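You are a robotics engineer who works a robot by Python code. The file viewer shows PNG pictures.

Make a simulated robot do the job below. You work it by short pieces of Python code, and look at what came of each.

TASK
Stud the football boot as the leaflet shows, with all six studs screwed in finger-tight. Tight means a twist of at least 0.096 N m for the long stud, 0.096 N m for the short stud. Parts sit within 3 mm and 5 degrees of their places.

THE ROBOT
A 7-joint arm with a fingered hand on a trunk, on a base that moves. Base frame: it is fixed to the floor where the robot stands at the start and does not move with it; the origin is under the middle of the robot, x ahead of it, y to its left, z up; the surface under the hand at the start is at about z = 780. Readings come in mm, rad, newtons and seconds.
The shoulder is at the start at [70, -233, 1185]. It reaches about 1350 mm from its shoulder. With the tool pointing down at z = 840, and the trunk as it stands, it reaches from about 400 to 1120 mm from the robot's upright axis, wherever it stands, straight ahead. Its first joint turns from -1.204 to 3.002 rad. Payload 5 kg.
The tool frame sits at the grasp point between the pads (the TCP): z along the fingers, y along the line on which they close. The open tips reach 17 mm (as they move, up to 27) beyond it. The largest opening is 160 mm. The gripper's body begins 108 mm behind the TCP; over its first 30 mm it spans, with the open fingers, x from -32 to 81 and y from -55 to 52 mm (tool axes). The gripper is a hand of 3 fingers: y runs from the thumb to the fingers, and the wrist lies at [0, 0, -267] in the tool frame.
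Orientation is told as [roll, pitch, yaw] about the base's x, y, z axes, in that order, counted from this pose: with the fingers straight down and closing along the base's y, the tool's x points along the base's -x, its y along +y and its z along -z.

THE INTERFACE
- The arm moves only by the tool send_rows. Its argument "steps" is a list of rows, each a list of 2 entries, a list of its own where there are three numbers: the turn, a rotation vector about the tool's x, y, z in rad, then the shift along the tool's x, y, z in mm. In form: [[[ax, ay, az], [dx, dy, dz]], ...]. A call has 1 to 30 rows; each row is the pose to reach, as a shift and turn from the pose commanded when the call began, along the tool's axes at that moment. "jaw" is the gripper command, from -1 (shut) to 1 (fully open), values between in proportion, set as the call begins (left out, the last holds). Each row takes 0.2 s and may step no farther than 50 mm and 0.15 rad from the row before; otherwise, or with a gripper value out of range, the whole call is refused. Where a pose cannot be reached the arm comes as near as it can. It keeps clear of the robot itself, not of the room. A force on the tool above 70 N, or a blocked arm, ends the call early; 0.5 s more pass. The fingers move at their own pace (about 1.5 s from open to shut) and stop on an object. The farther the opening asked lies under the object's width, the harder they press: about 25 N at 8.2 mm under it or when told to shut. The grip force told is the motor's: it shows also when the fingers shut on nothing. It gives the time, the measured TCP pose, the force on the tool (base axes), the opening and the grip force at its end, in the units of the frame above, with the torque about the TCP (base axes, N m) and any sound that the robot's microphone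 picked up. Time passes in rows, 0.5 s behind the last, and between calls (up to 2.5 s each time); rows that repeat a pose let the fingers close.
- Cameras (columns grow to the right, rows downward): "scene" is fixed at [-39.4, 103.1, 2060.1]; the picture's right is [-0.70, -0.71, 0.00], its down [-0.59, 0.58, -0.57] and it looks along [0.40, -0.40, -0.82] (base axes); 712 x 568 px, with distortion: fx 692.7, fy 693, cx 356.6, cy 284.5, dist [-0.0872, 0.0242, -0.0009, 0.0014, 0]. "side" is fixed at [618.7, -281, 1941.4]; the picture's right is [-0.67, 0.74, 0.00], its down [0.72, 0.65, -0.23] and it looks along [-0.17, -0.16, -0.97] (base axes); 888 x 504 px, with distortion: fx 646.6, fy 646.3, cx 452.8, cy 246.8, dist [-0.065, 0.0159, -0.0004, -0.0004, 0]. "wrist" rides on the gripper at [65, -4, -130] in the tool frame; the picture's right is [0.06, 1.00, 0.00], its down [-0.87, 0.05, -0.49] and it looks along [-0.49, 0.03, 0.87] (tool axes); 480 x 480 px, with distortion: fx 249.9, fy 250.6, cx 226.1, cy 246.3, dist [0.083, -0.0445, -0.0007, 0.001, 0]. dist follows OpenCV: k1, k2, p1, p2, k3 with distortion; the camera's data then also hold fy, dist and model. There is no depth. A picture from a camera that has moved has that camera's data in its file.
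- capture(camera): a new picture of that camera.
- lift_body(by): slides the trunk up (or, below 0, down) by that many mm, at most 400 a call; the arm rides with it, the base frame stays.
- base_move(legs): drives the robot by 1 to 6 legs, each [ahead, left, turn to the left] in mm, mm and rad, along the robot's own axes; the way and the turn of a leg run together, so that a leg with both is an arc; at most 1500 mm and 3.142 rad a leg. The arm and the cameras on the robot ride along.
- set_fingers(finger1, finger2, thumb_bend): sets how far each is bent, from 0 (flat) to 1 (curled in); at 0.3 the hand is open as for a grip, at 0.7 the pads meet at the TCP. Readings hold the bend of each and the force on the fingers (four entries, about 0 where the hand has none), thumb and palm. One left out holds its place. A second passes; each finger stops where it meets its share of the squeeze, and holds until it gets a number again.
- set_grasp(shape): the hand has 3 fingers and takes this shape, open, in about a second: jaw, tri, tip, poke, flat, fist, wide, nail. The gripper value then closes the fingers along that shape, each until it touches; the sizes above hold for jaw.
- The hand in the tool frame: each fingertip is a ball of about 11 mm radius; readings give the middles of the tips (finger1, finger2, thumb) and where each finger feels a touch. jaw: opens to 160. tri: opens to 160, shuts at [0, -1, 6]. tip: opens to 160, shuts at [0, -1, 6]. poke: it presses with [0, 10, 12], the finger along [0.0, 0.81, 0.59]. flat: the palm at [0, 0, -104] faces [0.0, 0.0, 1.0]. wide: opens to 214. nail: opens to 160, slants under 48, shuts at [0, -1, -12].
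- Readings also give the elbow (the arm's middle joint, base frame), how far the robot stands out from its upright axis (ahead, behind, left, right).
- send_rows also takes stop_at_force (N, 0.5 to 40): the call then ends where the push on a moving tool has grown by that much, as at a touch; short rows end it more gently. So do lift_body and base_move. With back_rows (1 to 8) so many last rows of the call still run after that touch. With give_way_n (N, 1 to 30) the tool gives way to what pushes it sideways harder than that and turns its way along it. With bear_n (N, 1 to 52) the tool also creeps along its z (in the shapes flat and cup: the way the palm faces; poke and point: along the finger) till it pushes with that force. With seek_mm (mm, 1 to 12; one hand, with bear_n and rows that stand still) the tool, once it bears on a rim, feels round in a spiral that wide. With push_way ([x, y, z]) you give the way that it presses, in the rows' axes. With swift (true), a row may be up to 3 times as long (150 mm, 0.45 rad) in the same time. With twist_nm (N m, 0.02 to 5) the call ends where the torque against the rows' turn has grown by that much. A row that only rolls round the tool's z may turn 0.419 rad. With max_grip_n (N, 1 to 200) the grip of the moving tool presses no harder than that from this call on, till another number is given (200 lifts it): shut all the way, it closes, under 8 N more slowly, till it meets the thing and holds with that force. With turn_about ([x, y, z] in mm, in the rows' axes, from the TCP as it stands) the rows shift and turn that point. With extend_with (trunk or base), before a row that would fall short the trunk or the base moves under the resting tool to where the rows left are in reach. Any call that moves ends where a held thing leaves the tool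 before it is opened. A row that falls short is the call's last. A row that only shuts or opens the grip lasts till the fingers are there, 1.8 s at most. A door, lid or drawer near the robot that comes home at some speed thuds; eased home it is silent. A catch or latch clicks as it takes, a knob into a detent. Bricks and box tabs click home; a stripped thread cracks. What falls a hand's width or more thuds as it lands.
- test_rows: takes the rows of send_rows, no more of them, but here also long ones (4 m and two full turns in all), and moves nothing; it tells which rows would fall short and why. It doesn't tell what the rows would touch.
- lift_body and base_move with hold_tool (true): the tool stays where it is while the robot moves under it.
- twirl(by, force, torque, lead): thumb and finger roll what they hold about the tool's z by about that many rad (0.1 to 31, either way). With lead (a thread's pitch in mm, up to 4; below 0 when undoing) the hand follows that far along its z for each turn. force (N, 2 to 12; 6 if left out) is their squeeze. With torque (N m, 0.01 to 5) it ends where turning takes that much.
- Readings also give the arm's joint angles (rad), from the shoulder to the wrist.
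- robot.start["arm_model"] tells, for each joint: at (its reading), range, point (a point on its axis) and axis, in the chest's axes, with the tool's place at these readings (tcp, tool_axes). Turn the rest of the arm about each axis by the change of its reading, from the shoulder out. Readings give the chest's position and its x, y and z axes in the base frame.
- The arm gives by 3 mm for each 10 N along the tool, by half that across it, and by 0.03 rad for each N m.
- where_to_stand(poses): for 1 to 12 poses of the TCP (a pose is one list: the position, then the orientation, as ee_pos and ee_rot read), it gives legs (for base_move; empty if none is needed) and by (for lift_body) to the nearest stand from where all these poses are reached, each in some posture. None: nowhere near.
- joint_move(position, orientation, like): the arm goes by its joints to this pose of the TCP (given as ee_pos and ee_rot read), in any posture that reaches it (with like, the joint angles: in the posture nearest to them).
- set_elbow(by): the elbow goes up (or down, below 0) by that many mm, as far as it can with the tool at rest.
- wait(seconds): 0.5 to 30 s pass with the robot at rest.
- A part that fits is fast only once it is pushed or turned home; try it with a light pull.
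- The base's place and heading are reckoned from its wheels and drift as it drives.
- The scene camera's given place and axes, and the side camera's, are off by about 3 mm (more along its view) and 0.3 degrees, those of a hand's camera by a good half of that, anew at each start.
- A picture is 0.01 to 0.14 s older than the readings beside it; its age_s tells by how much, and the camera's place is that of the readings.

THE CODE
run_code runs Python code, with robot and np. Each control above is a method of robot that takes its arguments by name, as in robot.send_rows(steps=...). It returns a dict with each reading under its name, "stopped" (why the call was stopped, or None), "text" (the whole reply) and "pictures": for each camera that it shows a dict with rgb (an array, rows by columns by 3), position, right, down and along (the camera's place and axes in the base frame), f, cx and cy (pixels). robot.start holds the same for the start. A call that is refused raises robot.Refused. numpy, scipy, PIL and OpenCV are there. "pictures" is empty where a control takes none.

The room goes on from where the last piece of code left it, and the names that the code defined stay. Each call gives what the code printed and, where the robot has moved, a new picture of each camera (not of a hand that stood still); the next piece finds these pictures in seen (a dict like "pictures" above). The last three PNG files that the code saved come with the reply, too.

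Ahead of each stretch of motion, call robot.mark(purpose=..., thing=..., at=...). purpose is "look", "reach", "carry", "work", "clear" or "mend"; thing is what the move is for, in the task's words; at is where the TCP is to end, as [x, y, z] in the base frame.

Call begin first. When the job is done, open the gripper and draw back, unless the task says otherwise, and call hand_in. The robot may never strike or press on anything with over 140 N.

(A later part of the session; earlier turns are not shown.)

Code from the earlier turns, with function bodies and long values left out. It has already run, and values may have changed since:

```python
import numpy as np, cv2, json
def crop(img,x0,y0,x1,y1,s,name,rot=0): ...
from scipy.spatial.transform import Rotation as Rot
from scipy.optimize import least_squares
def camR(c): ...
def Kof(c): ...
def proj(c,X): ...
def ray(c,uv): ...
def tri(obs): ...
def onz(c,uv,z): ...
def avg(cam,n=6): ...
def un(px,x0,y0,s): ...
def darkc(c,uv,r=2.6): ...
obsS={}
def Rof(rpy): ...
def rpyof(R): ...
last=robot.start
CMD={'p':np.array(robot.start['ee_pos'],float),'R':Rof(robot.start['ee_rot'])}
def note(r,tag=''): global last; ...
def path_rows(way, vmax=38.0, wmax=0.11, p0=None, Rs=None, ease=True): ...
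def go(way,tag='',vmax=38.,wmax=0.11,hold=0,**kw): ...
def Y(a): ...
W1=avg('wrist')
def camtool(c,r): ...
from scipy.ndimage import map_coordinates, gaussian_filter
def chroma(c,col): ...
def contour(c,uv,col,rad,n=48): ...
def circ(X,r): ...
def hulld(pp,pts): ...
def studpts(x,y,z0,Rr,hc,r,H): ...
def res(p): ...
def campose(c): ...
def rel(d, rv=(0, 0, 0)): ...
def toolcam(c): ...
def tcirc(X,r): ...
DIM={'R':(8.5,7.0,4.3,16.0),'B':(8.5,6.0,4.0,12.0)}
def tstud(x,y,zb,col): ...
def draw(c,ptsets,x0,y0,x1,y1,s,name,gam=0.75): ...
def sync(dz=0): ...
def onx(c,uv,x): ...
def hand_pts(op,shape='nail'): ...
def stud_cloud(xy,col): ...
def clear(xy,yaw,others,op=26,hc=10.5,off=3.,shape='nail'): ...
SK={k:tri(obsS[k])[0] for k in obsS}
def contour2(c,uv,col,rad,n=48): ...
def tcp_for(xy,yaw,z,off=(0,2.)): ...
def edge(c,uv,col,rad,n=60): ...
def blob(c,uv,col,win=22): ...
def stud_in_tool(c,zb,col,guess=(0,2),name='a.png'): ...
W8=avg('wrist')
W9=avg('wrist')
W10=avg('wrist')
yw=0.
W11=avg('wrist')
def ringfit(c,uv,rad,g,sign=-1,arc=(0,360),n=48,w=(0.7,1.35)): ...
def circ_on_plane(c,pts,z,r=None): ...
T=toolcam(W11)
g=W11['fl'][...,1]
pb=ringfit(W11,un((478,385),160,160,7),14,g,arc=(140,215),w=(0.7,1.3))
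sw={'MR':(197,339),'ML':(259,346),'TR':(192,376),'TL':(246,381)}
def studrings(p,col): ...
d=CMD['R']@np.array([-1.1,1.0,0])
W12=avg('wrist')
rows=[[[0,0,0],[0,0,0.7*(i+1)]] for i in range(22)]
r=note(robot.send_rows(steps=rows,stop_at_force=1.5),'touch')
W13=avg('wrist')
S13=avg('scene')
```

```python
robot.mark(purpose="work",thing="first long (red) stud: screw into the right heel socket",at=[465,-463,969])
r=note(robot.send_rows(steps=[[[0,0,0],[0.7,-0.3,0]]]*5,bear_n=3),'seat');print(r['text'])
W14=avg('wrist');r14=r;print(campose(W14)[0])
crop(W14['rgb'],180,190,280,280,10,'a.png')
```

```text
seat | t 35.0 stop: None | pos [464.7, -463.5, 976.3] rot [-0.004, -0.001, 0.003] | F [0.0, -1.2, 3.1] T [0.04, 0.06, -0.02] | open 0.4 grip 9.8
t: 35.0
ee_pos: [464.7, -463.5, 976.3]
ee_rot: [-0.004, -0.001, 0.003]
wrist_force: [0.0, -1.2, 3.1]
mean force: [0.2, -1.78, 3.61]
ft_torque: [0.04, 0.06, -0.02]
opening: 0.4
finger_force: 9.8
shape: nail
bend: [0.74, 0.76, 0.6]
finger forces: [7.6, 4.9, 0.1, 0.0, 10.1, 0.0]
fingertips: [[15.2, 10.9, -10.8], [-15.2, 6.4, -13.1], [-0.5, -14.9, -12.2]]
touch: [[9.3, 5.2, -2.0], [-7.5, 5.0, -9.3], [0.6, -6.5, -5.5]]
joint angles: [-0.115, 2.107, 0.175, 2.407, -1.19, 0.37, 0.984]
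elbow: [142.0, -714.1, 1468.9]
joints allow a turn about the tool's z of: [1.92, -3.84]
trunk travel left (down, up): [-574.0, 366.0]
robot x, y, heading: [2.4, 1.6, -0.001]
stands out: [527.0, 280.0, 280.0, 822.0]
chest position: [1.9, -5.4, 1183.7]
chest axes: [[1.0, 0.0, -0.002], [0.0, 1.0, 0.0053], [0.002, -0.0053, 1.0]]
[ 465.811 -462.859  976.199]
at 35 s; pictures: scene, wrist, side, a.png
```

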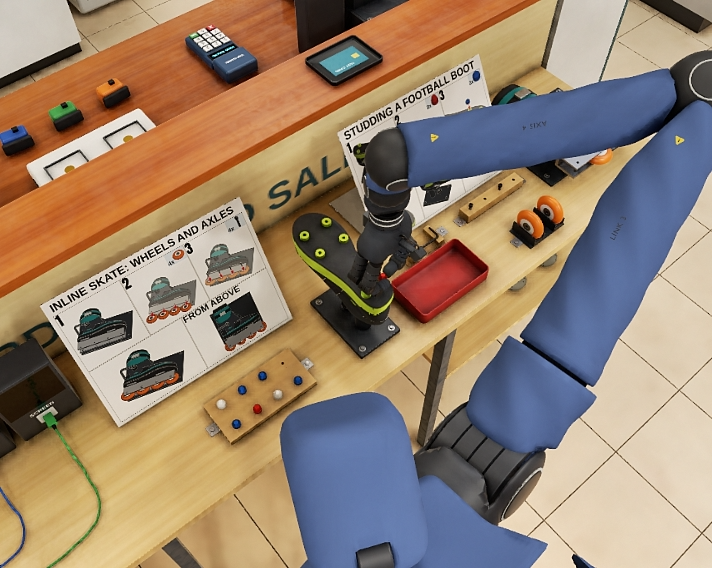

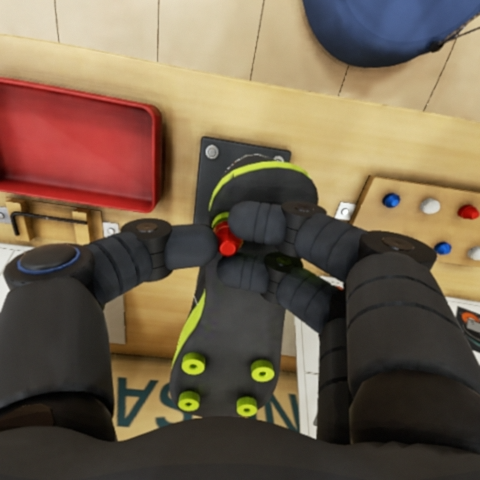

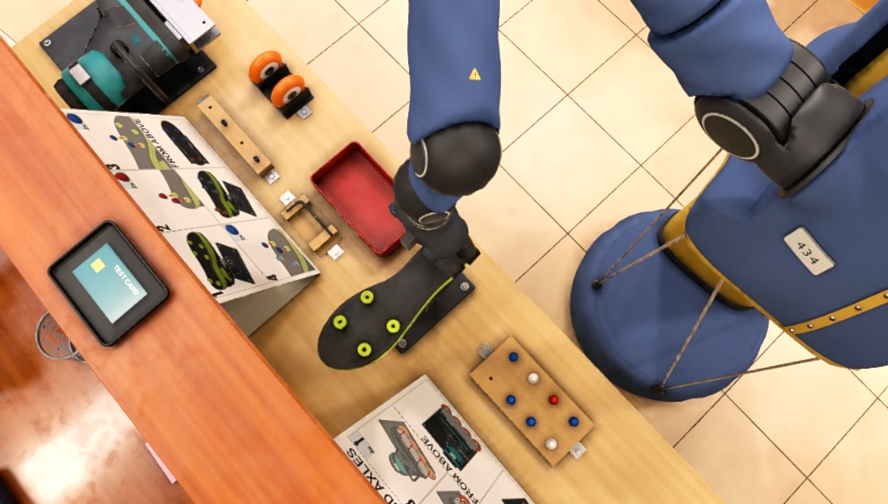

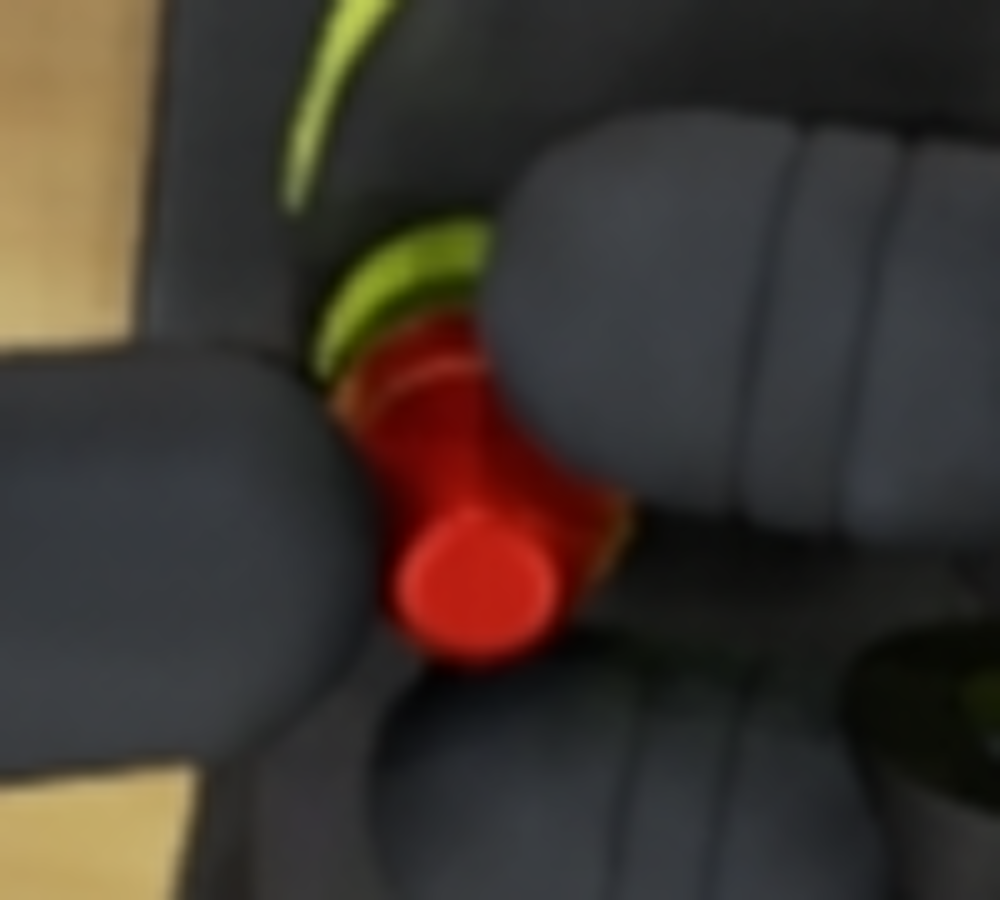

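```python
r=note(robot.twirl(by=6.28,lead=1.0,torque=0.13,force=6),'twirl');print(r['text'])
W15=avg('wrist');r15=r;print(campose(W15)[0],rpyof(campose(W15)[1]))
crop(W15['rgb'],180,190,280,280,10,'a.png')
```

```text
twirl | t 78.0 stop: None | pos [462.6, -460.4, 979.2] rot [-0.013, 0.002, -1.043] | F [0.9, 0.4, 0.2] T [-0.02, 0.01, -0.04] | open 6.5 grip 0.1
t: 78.0
ee_pos: [462.6, -460.4, 979.2]
ee_rot: [-0.013, 0.002, -1.043]
wrist_force: [0.9, 0.4, 0.2]
mean force: [0.15, -1.55, -0.11]
ft_torque: [-0.02, 0.01, -0.04]
opening: 6.5
finger_force: 0.1
shape: nail
bend: [0.73, 0.73, 0.6]
finger forces: [0.0, 0.0, 0.0, 0.0, 0.2, 0.1]
fingertips: [[15.0, 14.1, -12.1], [-15.7, 14.3, -10.4], [0.0, -16.3, -13.3]]
joint angles: [-0.112, 2.124, 0.171, 2.409, -1.182, 0.387, 2.033]
elbow: [141.8, -708.8, 1479.5]
trunk travel left (down, up): [-574.0, 366.0]
robot x, y, heading: [2.4, 1.6, -0.001]
stands out: [546.0, 280.0, 280.0, 817.0]
chest position: [2.0, -5.4, 1183.7]
chest axes: [[1.0, 0.0, -0.0021], [0.0, 1.0, 0.0053], [0.0021, -0.0053, 1.0]]
fingers rolled: 6.283
strokes: 7
[ 462.026 -460.119  979.67 ] [-0.013  0.005 -1.043]
at 78 s; pictures: scene, wrist, side, a.png
```

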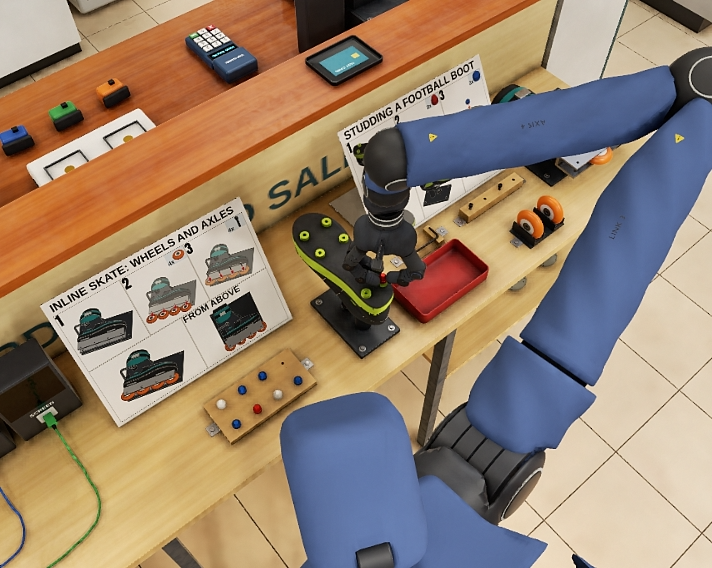

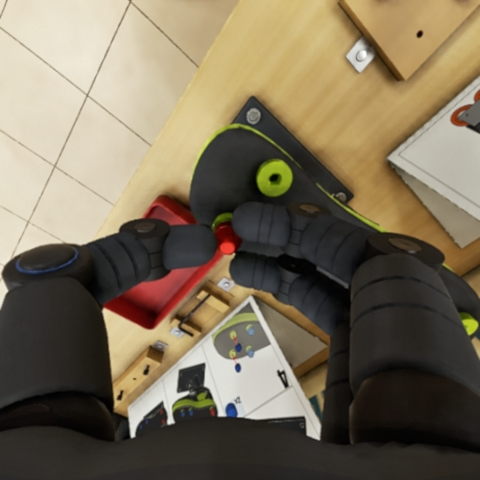

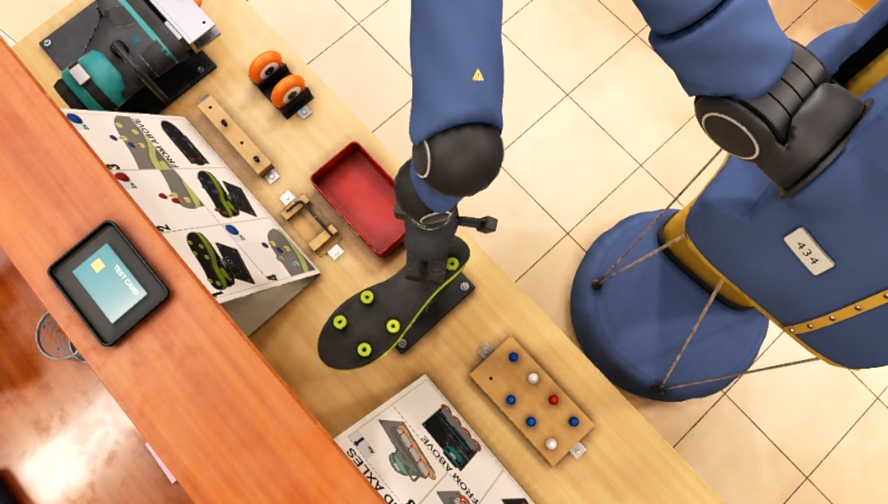

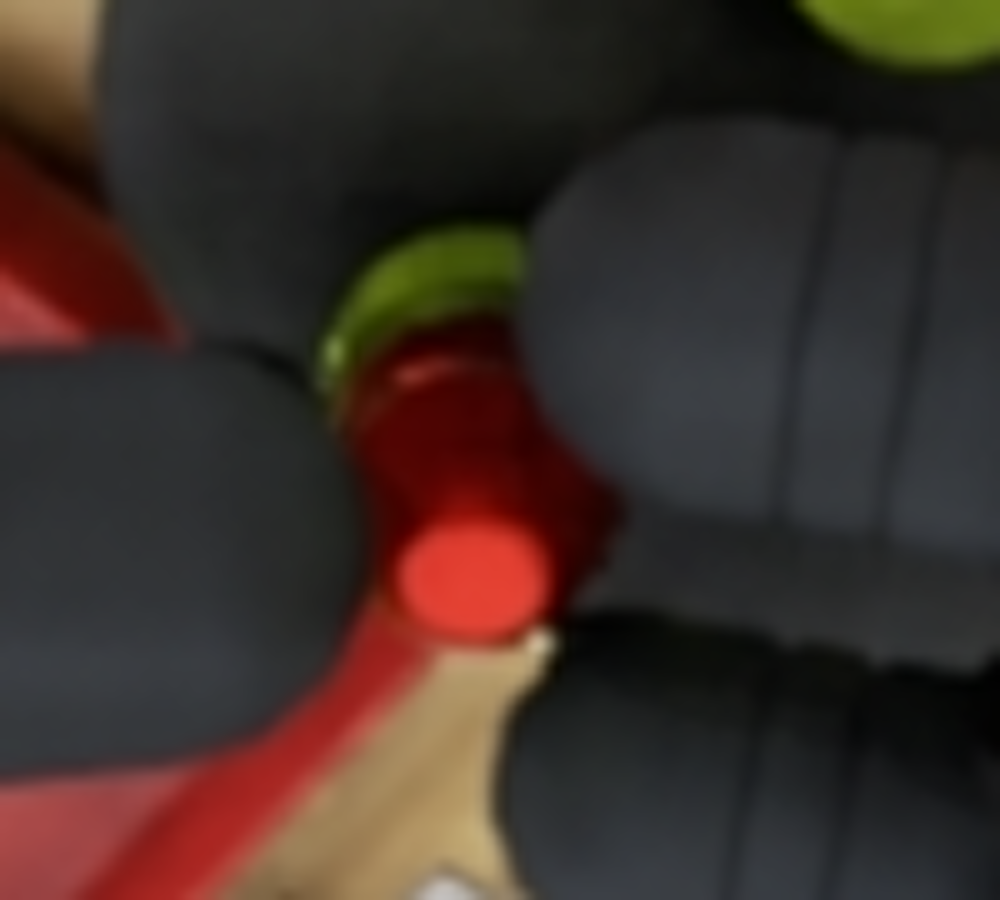

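```python
import time
ZS=969.0
def top_px(c,uv,col,rad=7.5,arc=(0,352)):
    f=c['fl']; g=f[...,0] if col=='R' else f[...,2]
    return ringfit(c,uv,rad,g,arc=arc)
for nm,c,r_,uv in [('W14',W14,r14,(227.3,248.2)),('W15',W15,r15,(227,247.3))]:
    zt=(r_['ee_pos'][2]+campose(c)[0][2])/2
    f=c['fl'];g=f[...,1]-0.5*f[...,2]
    # outer silhouette of the boss = its foot circle, 7 mm under the top
    cen=proj(T,[0,1.3,zt-ZS+7])[0]
    pb=ringfit(c,cen,16,g,arc=(215,275),w=(0.8,1.3))
    xb,_=circ_on_plane(T,pb,zt-ZS+7,10.)
    pt=top_px(c,uv,'R',arc=(0,352) if nm=='W15' else (0,180))
    out=[(z,circ_on_plane(T,pt,z)[0].round(2)) for z in (-18,-16,-14,-12)]
    print(nm,zt,'boss foot',xb,out)
    draw(c,[(pb,(255,0,255)),(pt,(0,255,0))],195,195,265,265,12,nm+'.png')
pts=ringfit(W15,(274,177),17.5,W15['fl'][...,1],arc=(20,200));print('HL in tool',circ_on_plane(T,pts,979.4-ZS))
print('HL world',circ_on_plane(W15,pts,ZS))
```

```text
W14 976.2495161860802 boss foot [-1.201  2.005] [(-18, array([1.1 , 1.36, 4.15])), (-16, array([-0.05,  1.45,  4.23])), (-14, array([-1.19,  1.53,  4.3 ])), (-12, array([-2.34,  1.61,  4.37]))]
W15 979.4350634451991 boss foot [3.802 4.937] [(-18, array([1.6 , 1.21, 3.64])), (-16, array([0.46, 1.29, 3.7 ])), (-14, array([-0.67,  1.38,  3.77])), (-12, array([-1.81,  1.46,  3.83]))]
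HL in tool (array([30.815, 25.637,  9.846]), np.float64(0.12333941550602015))
HL world (array([ 468.512, -420.656,    9.815]), np.float64(0.12262713525957852))
at 78 s; pictures: W14.png, W15.png
```

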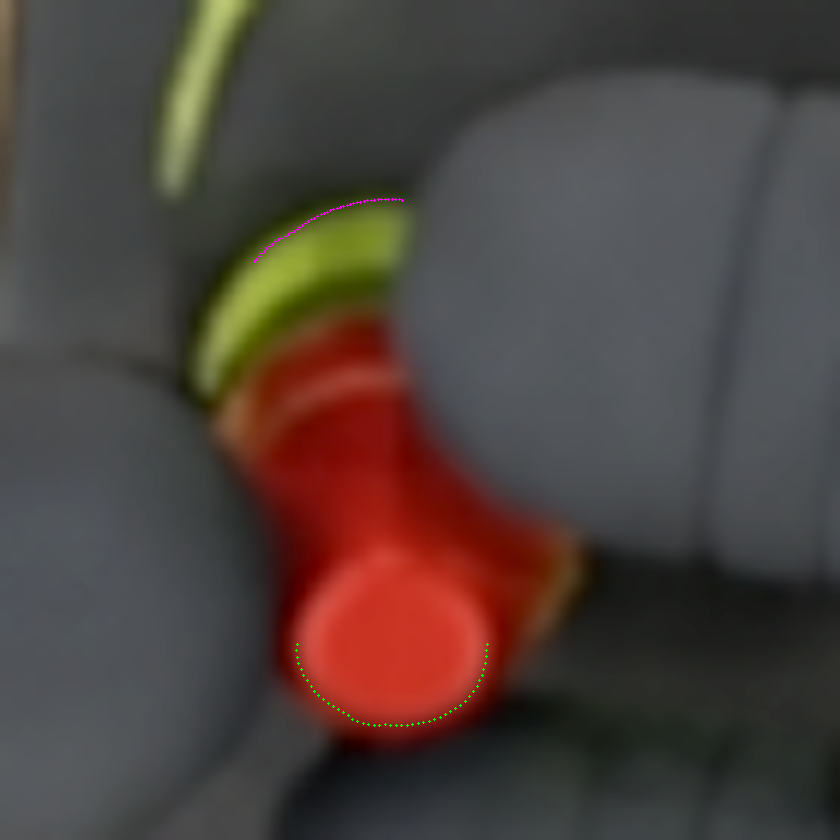

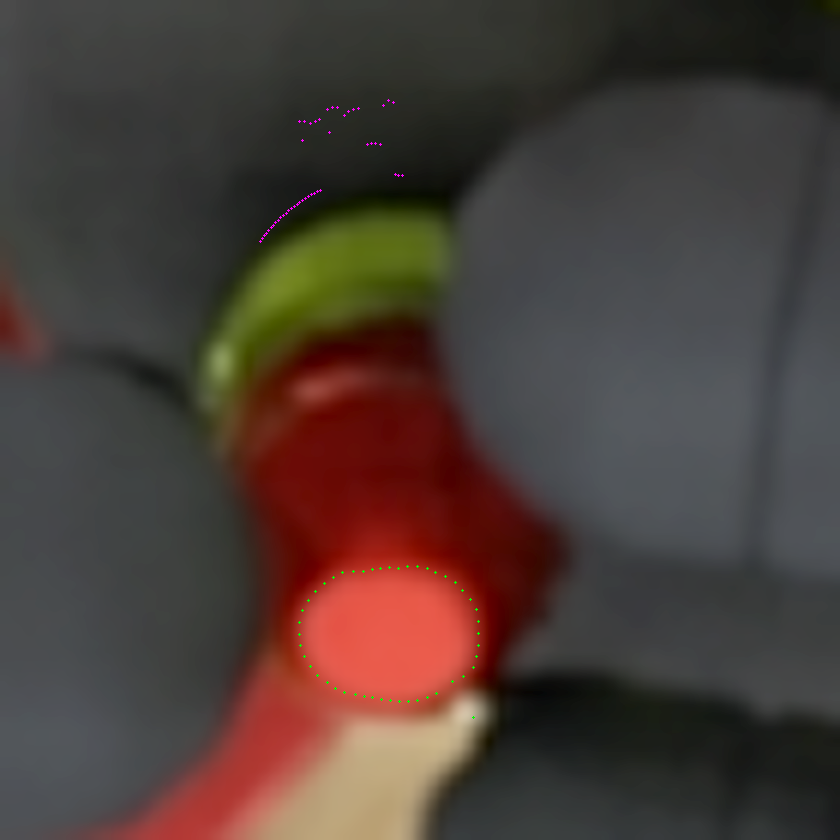

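```python
def jaw_of(op): return op/80.-1
def rows_abs(poses):
    return [[[round(float(x),5) for x in Rot.from_matrix(CMD['R'].T@R).as_rotvec()],[round(float(x),3) for x in CMD['R'].T@(np.array(p)-CMD['p'])]] for p,R in poses]
def prof(total,step=0.4):
    n=int(np.ceil(abs(total)/step))+1
    w=np.ones(n)
    if n>=3: w[0]=w[-1]=0.5
    return np.cumsum(w)/w.sum()*total
def send_abs(poses,tag,**kw):
    r=robot.send_rows(steps=rows_abs(poses),**kw)
    if r['stopped'] is None: CMD['p']=np.array(poses[-1][0],float);CMD['R']=poses[-1][1]
    else: CMD['p']=np.array(r['ee_pos'],float);CMD['R']=Rof(r['ee_rot'])
    note(r,tag);print('     j7',r['joint angles'][6],'tips',r['fingertips'],'ff',r['finger forces'],r.get('touch'),r.get('sound',''))
    return r
CMD['p']=(np.array(r15['ee_pos'])+campose(W15)[0])/2;CMD['R']=Rof([-0.013,0.003,-1.043])
YAW=-1.043;p=np.array([464.2,-460.9,973.5])
mid=(CMD['p']+p)/2
poses=[(CMD['p'],CMD['R']),(mid,Y(YAW)),(p,Y(YAW))]+[(p,Y(YAW+a)) for a in prof(4.8)]
r=send_abs(poses,'wind back',jaw=jaw_of(15));YAW+=4.8;print(r['text'])
W16=avg('wrist');r16=r;print(campose(W16)[0],rpyof(campose(W16)[1]))
crop(W16['rgb'],180,190,280,280,10,'a.png')
```

```text
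wind back | t 82.1 stop: None | pos [465.1, -462.6, 973.8] rot [0.002, 0.006, -2.528] | F [-1.1, 1.1, 0.7] T [0.0, 0.0, -0.02] | open 15.2 grip 0.0
     j7 -2.766 tips [[14.8, 17.4, -12.0], [-15.0, 17.7, -10.9], [0.3, -20.2, -12.4]] ff [0.0, 0.0, 0.1, 0.0, 1.3, 0.0] [None, None, [2.2, -10.1, -9.8]] 
t: 82.1
ee_pos: [465.1, -462.6, 973.8]
ee_rot: [0.002, 0.006, -2.528]
wrist_force: [-1.1, 1.1, 0.7]
ft_torque: [0.0, 0.0, -0.02]
opening: 15.2
finger_force: 0.0
shape: nail
bend: [0.71, 0.71, 0.57]
finger forces: [0.0, 0.0, 0.1, 0.0, 1.3, 0.0]
fingertips: [[14.8, 17.4, -12.0], [-15.0, 17.7, -10.9], [0.3, -20.2, -12.4]]
touch: [-, -, [2.2, -10.1, -9.8]]
joint angles: [-0.087, 2.173, 0.089, 2.412, -1.087, 0.365, -2.766]
elbow: [135.8, -693.3, 1498.5]
joints allow a turn about the tool's z of: [5.76, -0.175]
trunk travel left (down, up): [-574.0, 366.0]
robot x, y, heading: [2.4, 1.6, -0.001]
stands out: [540.0, 280.0, 280.0, 803.0]
chest position: [1.8, -5.1, 1183.7]
chest axes: [[1.0, 0.0, -0.002], [0.0, 1.0, 0.005], [0.002, -0.005, 1.0]]
[ 463.757 -462.252  974.554] [ 0.003  0.007 -2.528]
at 82 s; pictures: scene, wrist, side, a.png
```

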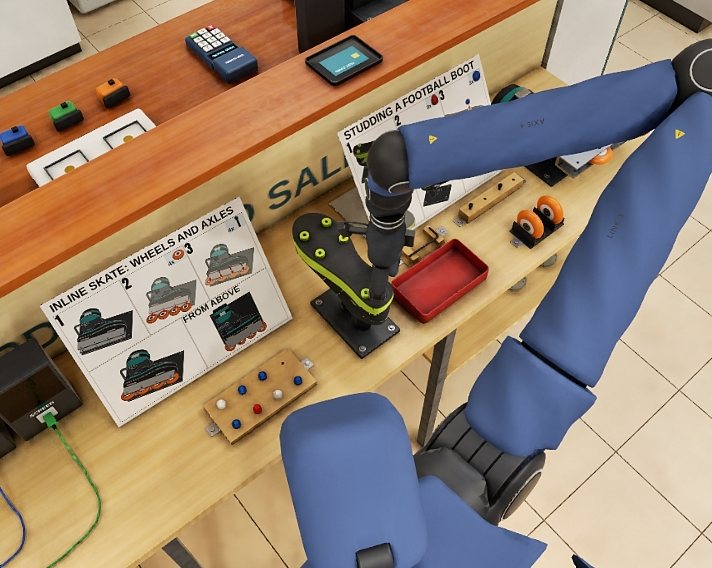

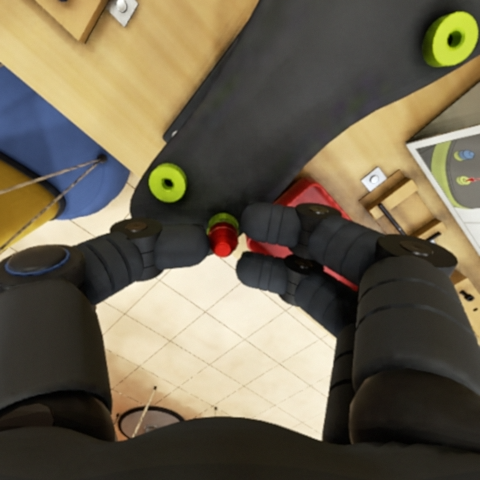

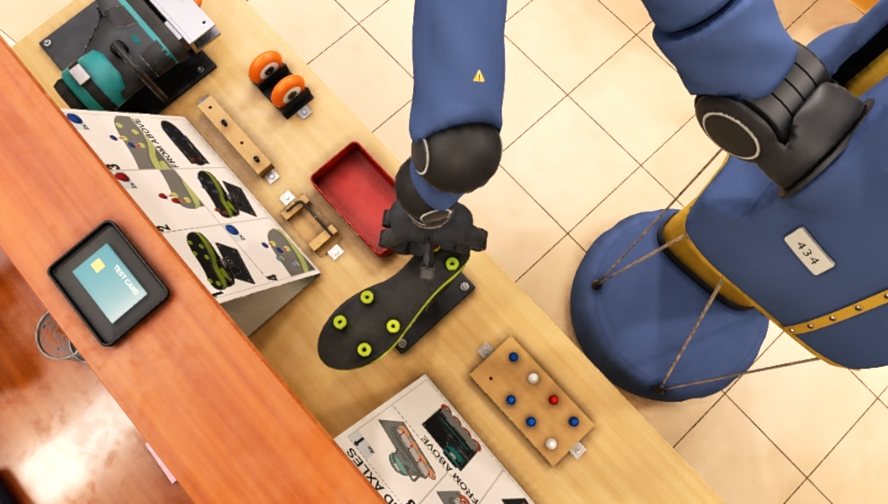

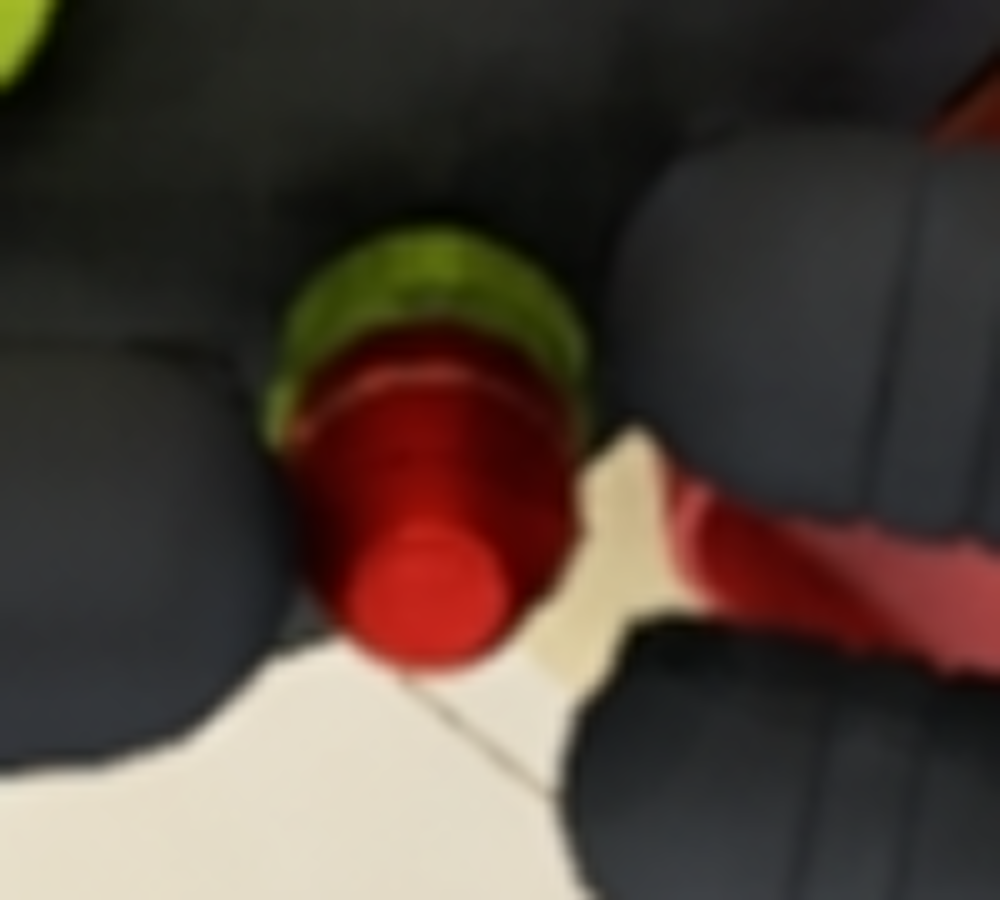

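```python
def boss_top(c,cam,X,arc=(0,352)):
    # X: expected centre of the boss top in cam's frame; fit its top circle on that plane
    ring=proj(cam,circ(X,10.)); cen=proj(cam,X)[0]; g=c['fl'][...,1]-0.3*c['fl'][...,2]; pts=[]
    for q in ring:
        a=np.degrees(np.arctan2(*(q-cen)[::-1]))%360
        if not (arc[0]<=a<=arc[1] or arc[0]<=a-360<=arc[1] or arc[0]<=a+360<=arc[1]): continue
        u=(q-cen)/np.linalg.norm(q-cen); ss=np.arange(-4,4,0.05); xy=q+ss[:,None]*u
        v=map_coordinates(g,[xy[:,1],xy[:,0]],order=3,mode='nearest');dv=np.convolve(-np.gradient(v),np.ones(9)/9,'same');pts.append(xy[np.argmax(dv[5:-5])+5])
    return np.array(pts)
SKw={'HR':np.array([465.5,-461.9,ZS]),'HL':np.array([469.1,-421.0,ZS]),'MR':np.array([594.5,-482.5,ZS]),'ML':np.array([600.2,-422.6,ZS]),'TR':np.array([649.8,-486.7,ZS]),'TL':np.array([655.0,-430.5,ZS])}
def to_tool(r_,c,X):
    pc,Rc=campose(c);p=(pc+np.array(r_['ee_pos']))/2;R=Rof(r_['ee_rot']); return R.T@(np.array(X)-p)
for k in ('HL','MR'):
    X=to_tool(r16,W16,SKw[k]);pts=boss_top(W16,T,X,arc=(0,360));print(k,X,circ_on_plane(T,pts,X[2]),circ_on_plane(W16,pts,ZS))
X=to_tool(r16,W16,SKw['HR']);print('HR',X)
for hb in (6,7,8):
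    pts=boss_top(W16,T,X+[-1.5,-1,hb],arc=(205,335));print('foot',hb,circ_on_plane(T,pts,X[2]+hb,10.))
pt=top_px(W16,(222.5,249.3),'R',7.8,arc=(130,410));print([(z,circ_on_plane(T,pt,z)[0].round(2)) for z in (-18,-17,-16,-15)])
draw(W16,[(pts,(255,0,255)),(pt,(0,255,0)),(proj(T,tstud(-1,-1.3,-1,'R')),(255,255,255)),(proj(T,circ([-1,-1.3,X[2]],10)),(0,255,255))],190,195,260,265,14,'a.png')
crop(W16['rgb'],400,0,480,80,10,'b.png')
```

```text
HL [ 27.641 -31.19    5.281] (array([ 26.131, -32.535,  10.196]), np.float64(0.4314442233340639)) (array([ 466.318, -420.592,   10.21 ]), np.float64(0.4249457226112778))
MR [94.753 91.297  5.928] (array([93.837, 90.508,  9.699]), np.float64(0.07062358827333196)) (array([ 592.944, -482.477,    9.754]), np.float64(0.06848668322779314))
HR [1.148 0.177 5.184]
foot 6 (array([-1.28 , -1.239]), np.float64(0.10268779806860642))
foot 7 (array([-1.678, -1.218]), np.float64(0.09898223968624509))
foot 8 (array([-2.067, -1.214]), np.float64(0.08795178133607447))
[(-18, array([ 0.64, -1.17,  4.04])), (-17, array([ 0.06, -1.15,  4.07])), (-16, array([-0.52, -1.13,  4.11])), (-15, array([-1.09, -1.11,  4.14]))]
at 82 s; pictures: a.png, b.png
```

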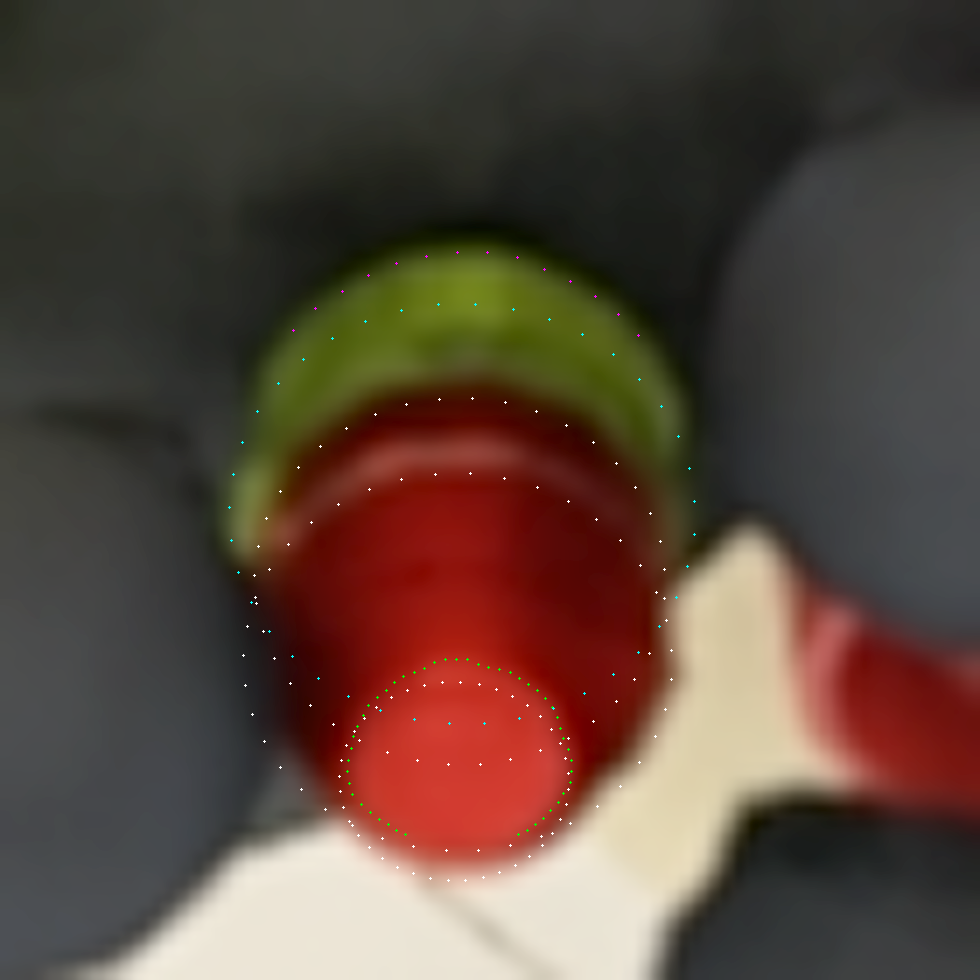

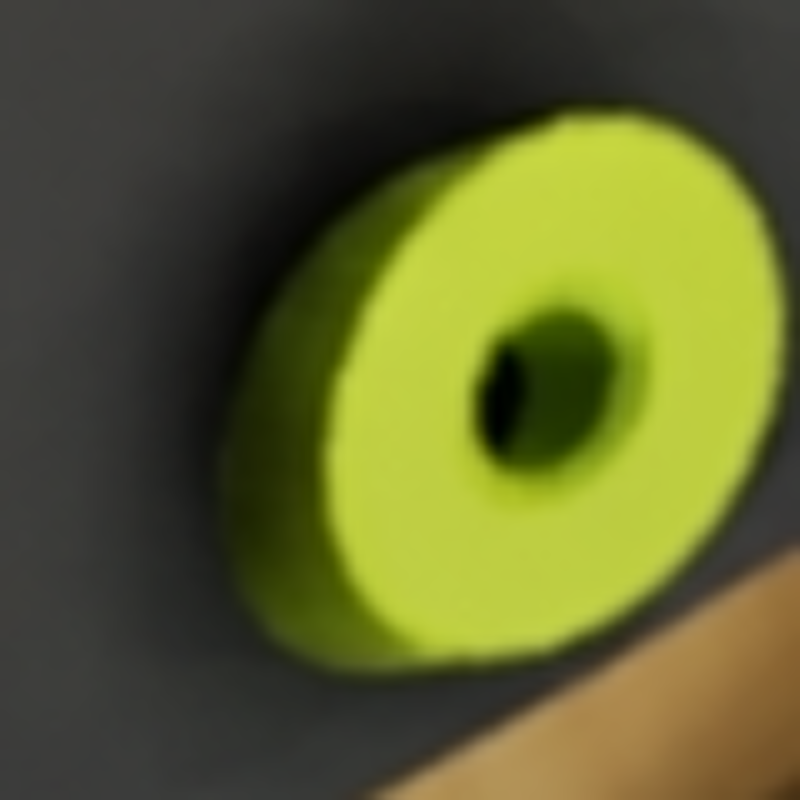

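```python
p=CMD['p']+CMD['R']@[0.6,-0.9,0]
def stroke(total,p,dz,tag,still=3,step=0.4,**kw):
    global YAW
    a=prof(total,step)
    poses=[(p,Y(YAW))]*still+[(p+[0,0,-dz*x/total],Y(YAW-x)) for x in a]
    j0=last['joint angles'][6]
    r=send_abs(poses,tag,**kw)
    if r['stopped'] is None: YAW-=total
    else:
        YAW-=r['joint angles'][6]-j0; print(r['stopped'])
    return r
r=stroke(5.6,p,0.9,'stroke',still=4,jaw=-1,max_grip_n=10,twist_nm=0.13);print(r['text'])
W17=avg('wrist');r17=r;print(campose(W17)[0],rpyof(campose(W17)[1]))
crop(W17['rgb'],180,190,280,280,10,'a.png')
```

```text
stroke | t 86.5 stop: None | pos [464.1, -460.7, 972.4] rot [0.003, -0.004, -1.849] | F [0.3, 1.4, 2.2] T [0.02, -0.02, 0.01] | open 1.7 grip 6.7
     j7 2.841 tips [[15.2, 9.6, -11.7], [-14.8, 7.2, -12.1], [0.1, -16.2, -13.2]] ff [7.8, 4.6, 0.0, 0.1, 8.2, 0.0] [[9.1, 2.9, -6.3], [-7.2, 3.8, -9.2], [-0.8, -7.9, -9.7]] 
t: 86.5
ee_pos: [464.1, -460.7, 972.4]
ee_rot: [0.003, -0.004, -1.849]
wrist_force: [0.3, 1.4, 2.2]
ft_torque: [0.02, -0.02, 0.01]
opening: 1.7
finger_force: 6.7
shape: nail
bend: [0.75, 0.75, 0.59]
finger forces: [7.8, 4.6, 0.0, 0.1, 8.2, 0.0]
fingertips: [[15.2, 9.6, -11.7], [-14.8, 7.2, -12.1], [0.1, -16.2, -13.2]]
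touch: [[9.1, 2.9, -6.3], [-7.2, 3.8, -9.2], [-0.8, -7.9, -9.7]]
joint angles: [-0.119, 2.101, 0.176, 2.412, -1.189, 0.36, 2.841]
elbow: [141.5, -715.3, 1465.8]
joints allow a turn about the tool's z of: [0.175, -5.76]
trunk travel left (down, up): [-574.0, 366.0]
robot x, y, heading: [2.4, 1.6, -0.001]
stands out: [544.0, 280.0, 280.0, 823.0]
chest position: [1.8, -5.0, 1183.7]
chest axes: [[1.0, 0.0002, -0.002], [-0.0002, 1.0, 0.005], [0.002, -0.005, 1.0]]
[ 462.95  -461.698  973.785] [ 0.003 -0.003 -1.852]
at 87 s; pictures: scene, wrist, side, a.png
```

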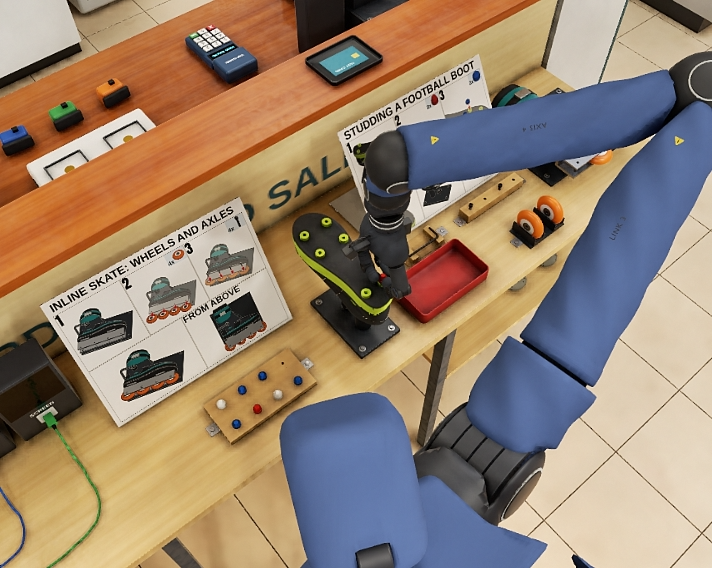

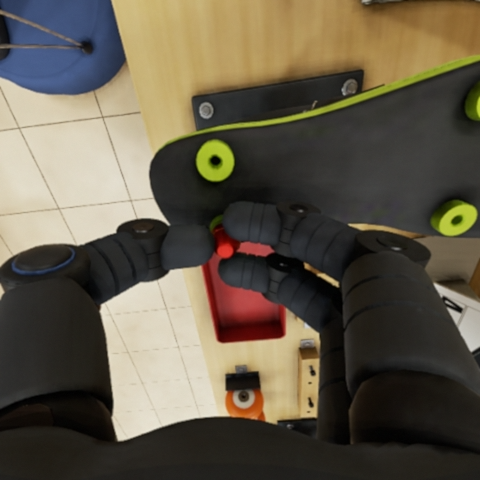

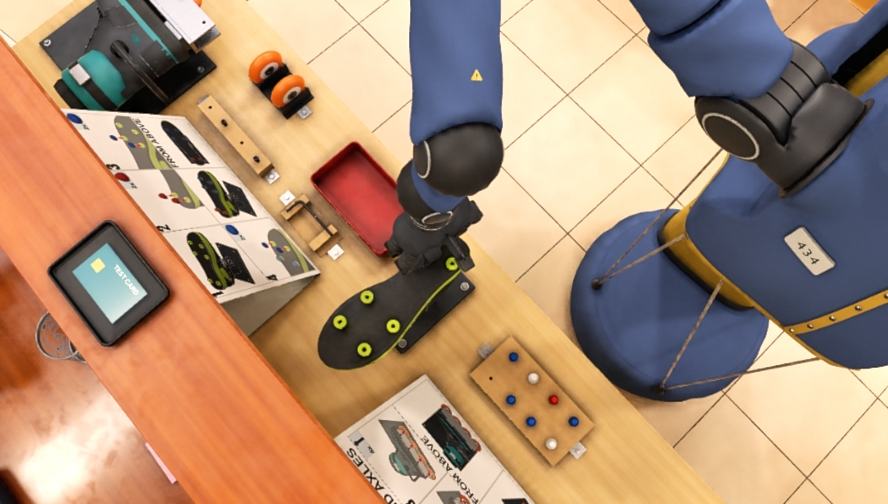

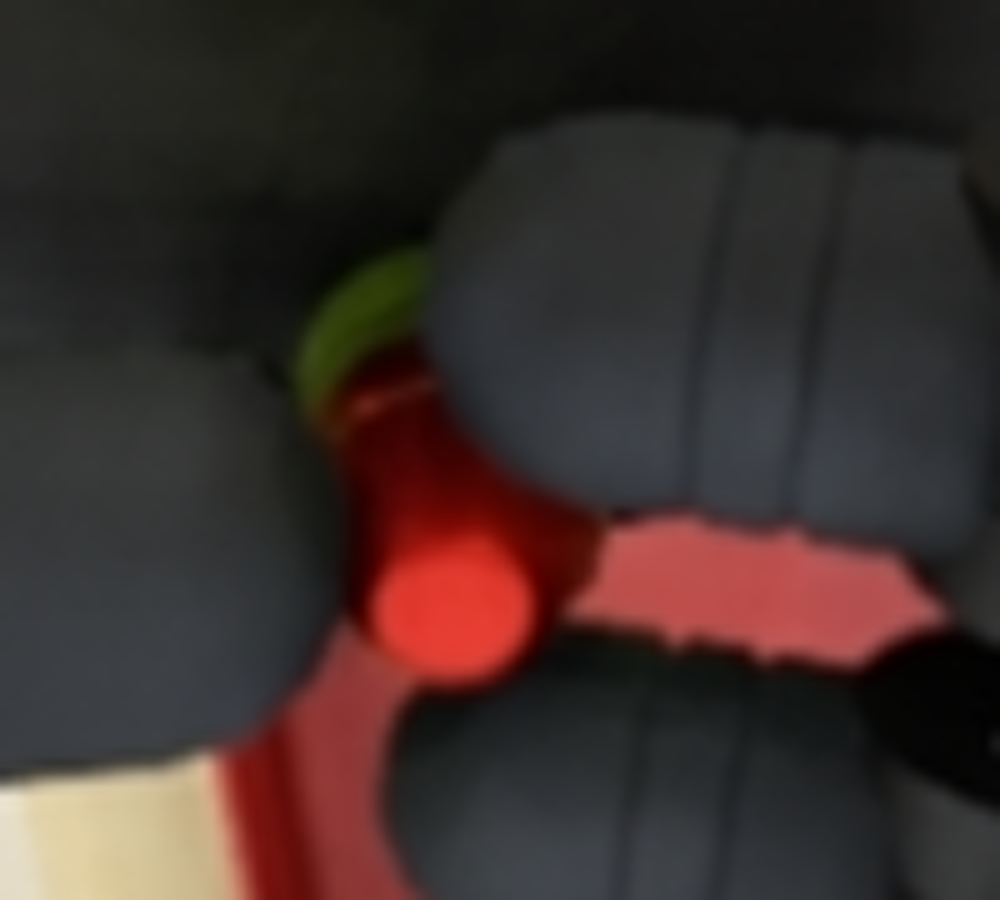

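```python
def windback(total,p,tag='wind back',op=24,still=1):
    global YAW
    p0=CMD['p'].copy();a=prof(total)
    poses=[(p0,Y(YAW))]*still+[(p0+(p-p0)*x/total,Y(YAW+x)) for x in a]
    r=send_abs(poses,tag,jaw=jaw_of(op)); YAW+=total
    return r
def gapfit(c,r_,col,name='a.png',k='HR',show=True):
    X=to_tool(r_,c,SKw[k]); X[:2]=[-1.2,-0.3]
    pts=boss_top(c,T,X+[0,0,7],arc=(205,335));xb,e=circ_on_plane(T,pts,X[2]+7,10.)
    pts=boss_top(c,T,np.r_[xb,X[2]+7],arc=(205,335));xb,e=circ_on_plane(T,pts,X[2]+7,10.)
    f=c['fl'];best=None
    for h in np.arange(10,26,0.5):
        uv=proj(T,[xb[0],xb[1],X[2]-h])[0];yy,xx=np.mgrid[int(uv[1])-9:int(uv[1])+10,int(uv[0])-9:int(uv[0])+10]
        m=np.hypot(xx-uv[0],yy-uv[1])<6.3
        v=(f[...,0]-f[...,1] if col=='R' else f[...,2]-f[...,0])[yy,xx][m].mean()
        if best is None or v>best[0]: best=(v,uv,h)
    pt=top_px(c,best[1],col,7.7,arc=(140,400))
    x0=circ_on_plane(T,pt,X[2]-best[2])[0];x1=circ_on_plane(T,pt,X[2]-best[2]-1)[0]
    h=best[2]+(xb[0]-x0[0])/(x1[0]-x0[0])
    if show: draw(c,[(pts,(255,0,255)),(pt,(0,255,0))],190,195,260,265,12,name)
    return dict(axis=xb.round(2),top_y=round(x0[1],2),top_over_boss=round(h,2),zb=round(X[2],2))
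print(gapfit(W16,r16,'R',show=False))
r=windback(5.6,CMD['p']);W18=avg('wrist');r18=r
print(gapfit(W18,r18,'R'))
```

```text
{'axis': array([-1.68, -1.21]), 'top_y': np.float64(-1.1), 'top_over_boss': np.float64(19.24), 'zb': np.float64(5.18)}
wind back | t 91.3 stop: None | pos [464.7, -461.9, 972.4] rot [0.002, 0.007, -2.526] | F [1.1, 0.3, -0.6] T [0.0, -0.03, -0.02] | open 25.4 grip 0.1
     j7 -2.759 tips [[15.0, 22.8, -11.9], [-15.0, 22.6, -12.0], [0.0, -24.0, -14.5]] ff [0.0, 0.1, 0.1, 0.0, 0.0, 0.0] None 
{'axis': array([-2.21, -0.17]), 'top_y': np.float64(-0.04), 'top_over_boss': np.float64(18.35), 'zb': np.float64(3.82)}
at 91 s; pictures: scene, wrist, side, a.png
```

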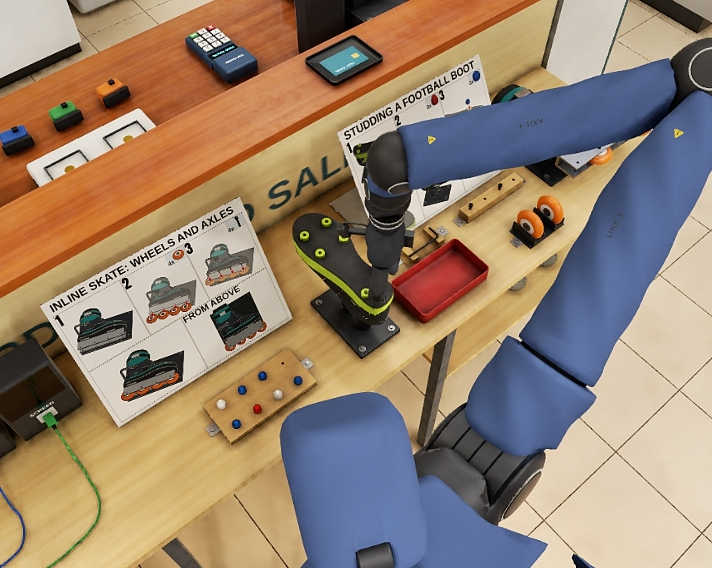

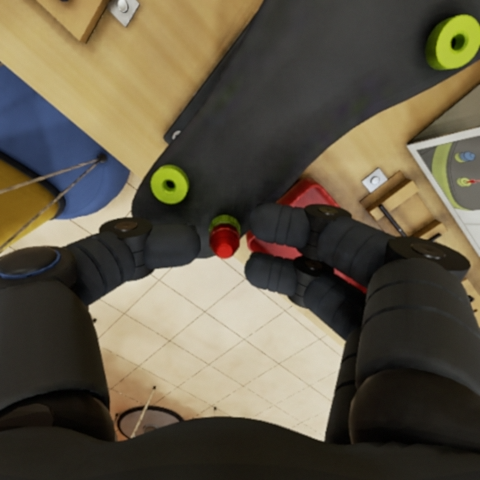

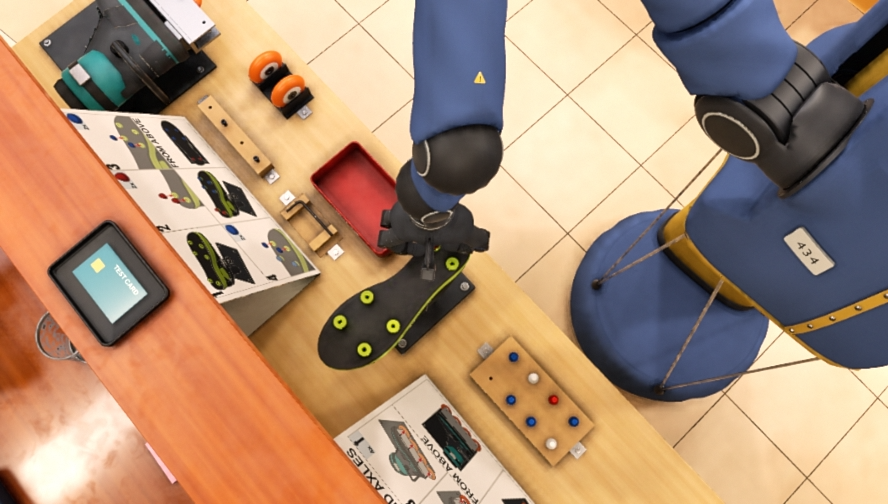

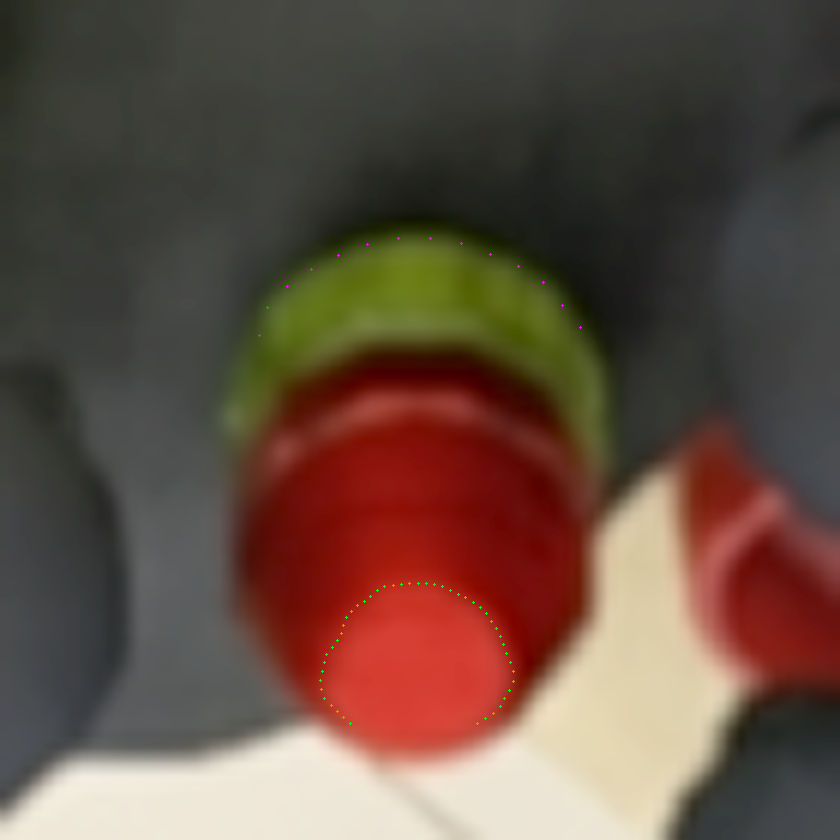

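```python
HIST=[]
for i in range(3):
    r=stroke(5.6,CMD['p'].copy(),0.8 if CMD['p'][2]>970.9 else 0.0,'stroke',still=4,jaw=-1,twist_nm=0.13)
    if r['stopped']: print(r['text']);break
    r=windback(5.6,CMD['p']);c=avg('wrist');HIST.append((c,r));print(gapfit(c,r,'R'))
```

```text
stroke | t 97.0 stop: None | pos [464.4, -461.7, 972.0] rot [0.003, 0.001, -1.847] | F [-2.6, -1.6, 3.0] T [0.01, -0.01, 0.03] | open 2.1 grip 10.2
     j7 2.84 tips [[14.6, 6.0, -12.5], [-15.1, 7.9, -12.9], [-0.6, -15.9, -13.3]] ff [5.4, 5.6, 0.0, 0.0, 9.4, 0.1] [[8.1, 2.4, -11.0], [-7.6, 4.6, -8.6], [0.5, -8.0, -8.4]] 
wind back | t 102.6 stop: None | pos [464.2, -460.2, 972.0] rot [0.0, 0.003, -2.523] | F [-0.1, -0.4, 0.0] T [0.01, -0.01, 0.01] | open 25.3 grip 0.1
     j7 -2.765 tips [[14.8, 23.4, -12.9], [-15.8, 22.6, -12.1], [0.9, -24.1, -13.8]] ff [0.1, 0.1, 0.0, 0.0, 0.0, 0.0] None 
{'axis': array([-1.69,  0.59]), 'top_y': np.float64(0.57), 'top_over_boss': np.float64(17.77), 'zb': np.float64(3.31)}
stroke | t 108.5 stop: None | pos [464.3, -460.5, 971.6] rot [0.001, 0.002, -1.848] | F [1.0, -0.7, 2.9] T [0.03, -0.01, 0.0] | open 1.1 grip 10.2
     j7 2.838 tips [[15.0, 10.0, -11.3], [-15.4, 5.7, -12.2], [0.0, -16.4, -12.9]] ff [10.3, 7.5, 0.1, 0.0, 8.2, 0.0] [[8.9, 2.9, -4.6], [-7.2, 3.5, -9.1], [1.8, -7.8, -10.2]] 
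wind back | t 113.2 stop: None | pos [464.6, -460.5, 971.1] rot [0.002, 0.002, -2.523] | F [0.1, 0.2, 0.2] T [0.01, -0.02, 0.03] | open 24.2 grip 0.0
     j7 -2.766 tips [[14.6, 22.9, -11.2], [-15.8, 22.0, -11.7], [0.7, -24.5, -13.3]] ff [0.0, 0.1, 0.1, 0.0, 0.0, 0.1] None 
{'axis': array([-1.51, -0.44]), 'top_y': np.float64(-0.43), 'top_over_boss': np.float64(16.88), 'zb': np.float64(2.09)}
stroke | t 119.0 stop: None | pos [463.3, -460.1, 970.6] rot [0.005, 0.001, -1.848] | F [-2.7, 7.2, 5.5] T [-0.14, -0.01, 0.08] | open 0.7 grip 10.1
     j7 2.841 tips [[14.4, 0.1, -15.8], [-15.0, 9.6, -10.7], [-0.7, -15.4, -13.7]] ff [14.2, 7.5, 0.1, 0.1, 8.2, 0.0] [[7.8, 1.2, -13.8], [-8.6, 4.6, -6.1], [-1.0, -6.6, -8.8]] 
wind back | t 124.5 stop: None | pos [464.6, -461.6, 970.8] rot [0.008, 0.004, -2.524] | F [0.2, 0.0, 0.6] T [-0.02, 0.02, 0.0] | open 23.6 grip 0.1
     j7 -2.761 tips [[14.6, 23.1, -10.4], [-14.8, 23.3, -12.3], [-0.4, -23.7, -13.2]] ff [0.0, 0.0, 0.0, 0.0, 0.0, 0.0] None 
{'axis': array([-2.08, -0.79]), 'top_y': np.float64(-0.64), 'top_over_boss': np.float64(16.72), 'zb': np.float64(1.99)}
at 125 s; pictures: scene, wrist, side, a.png
```

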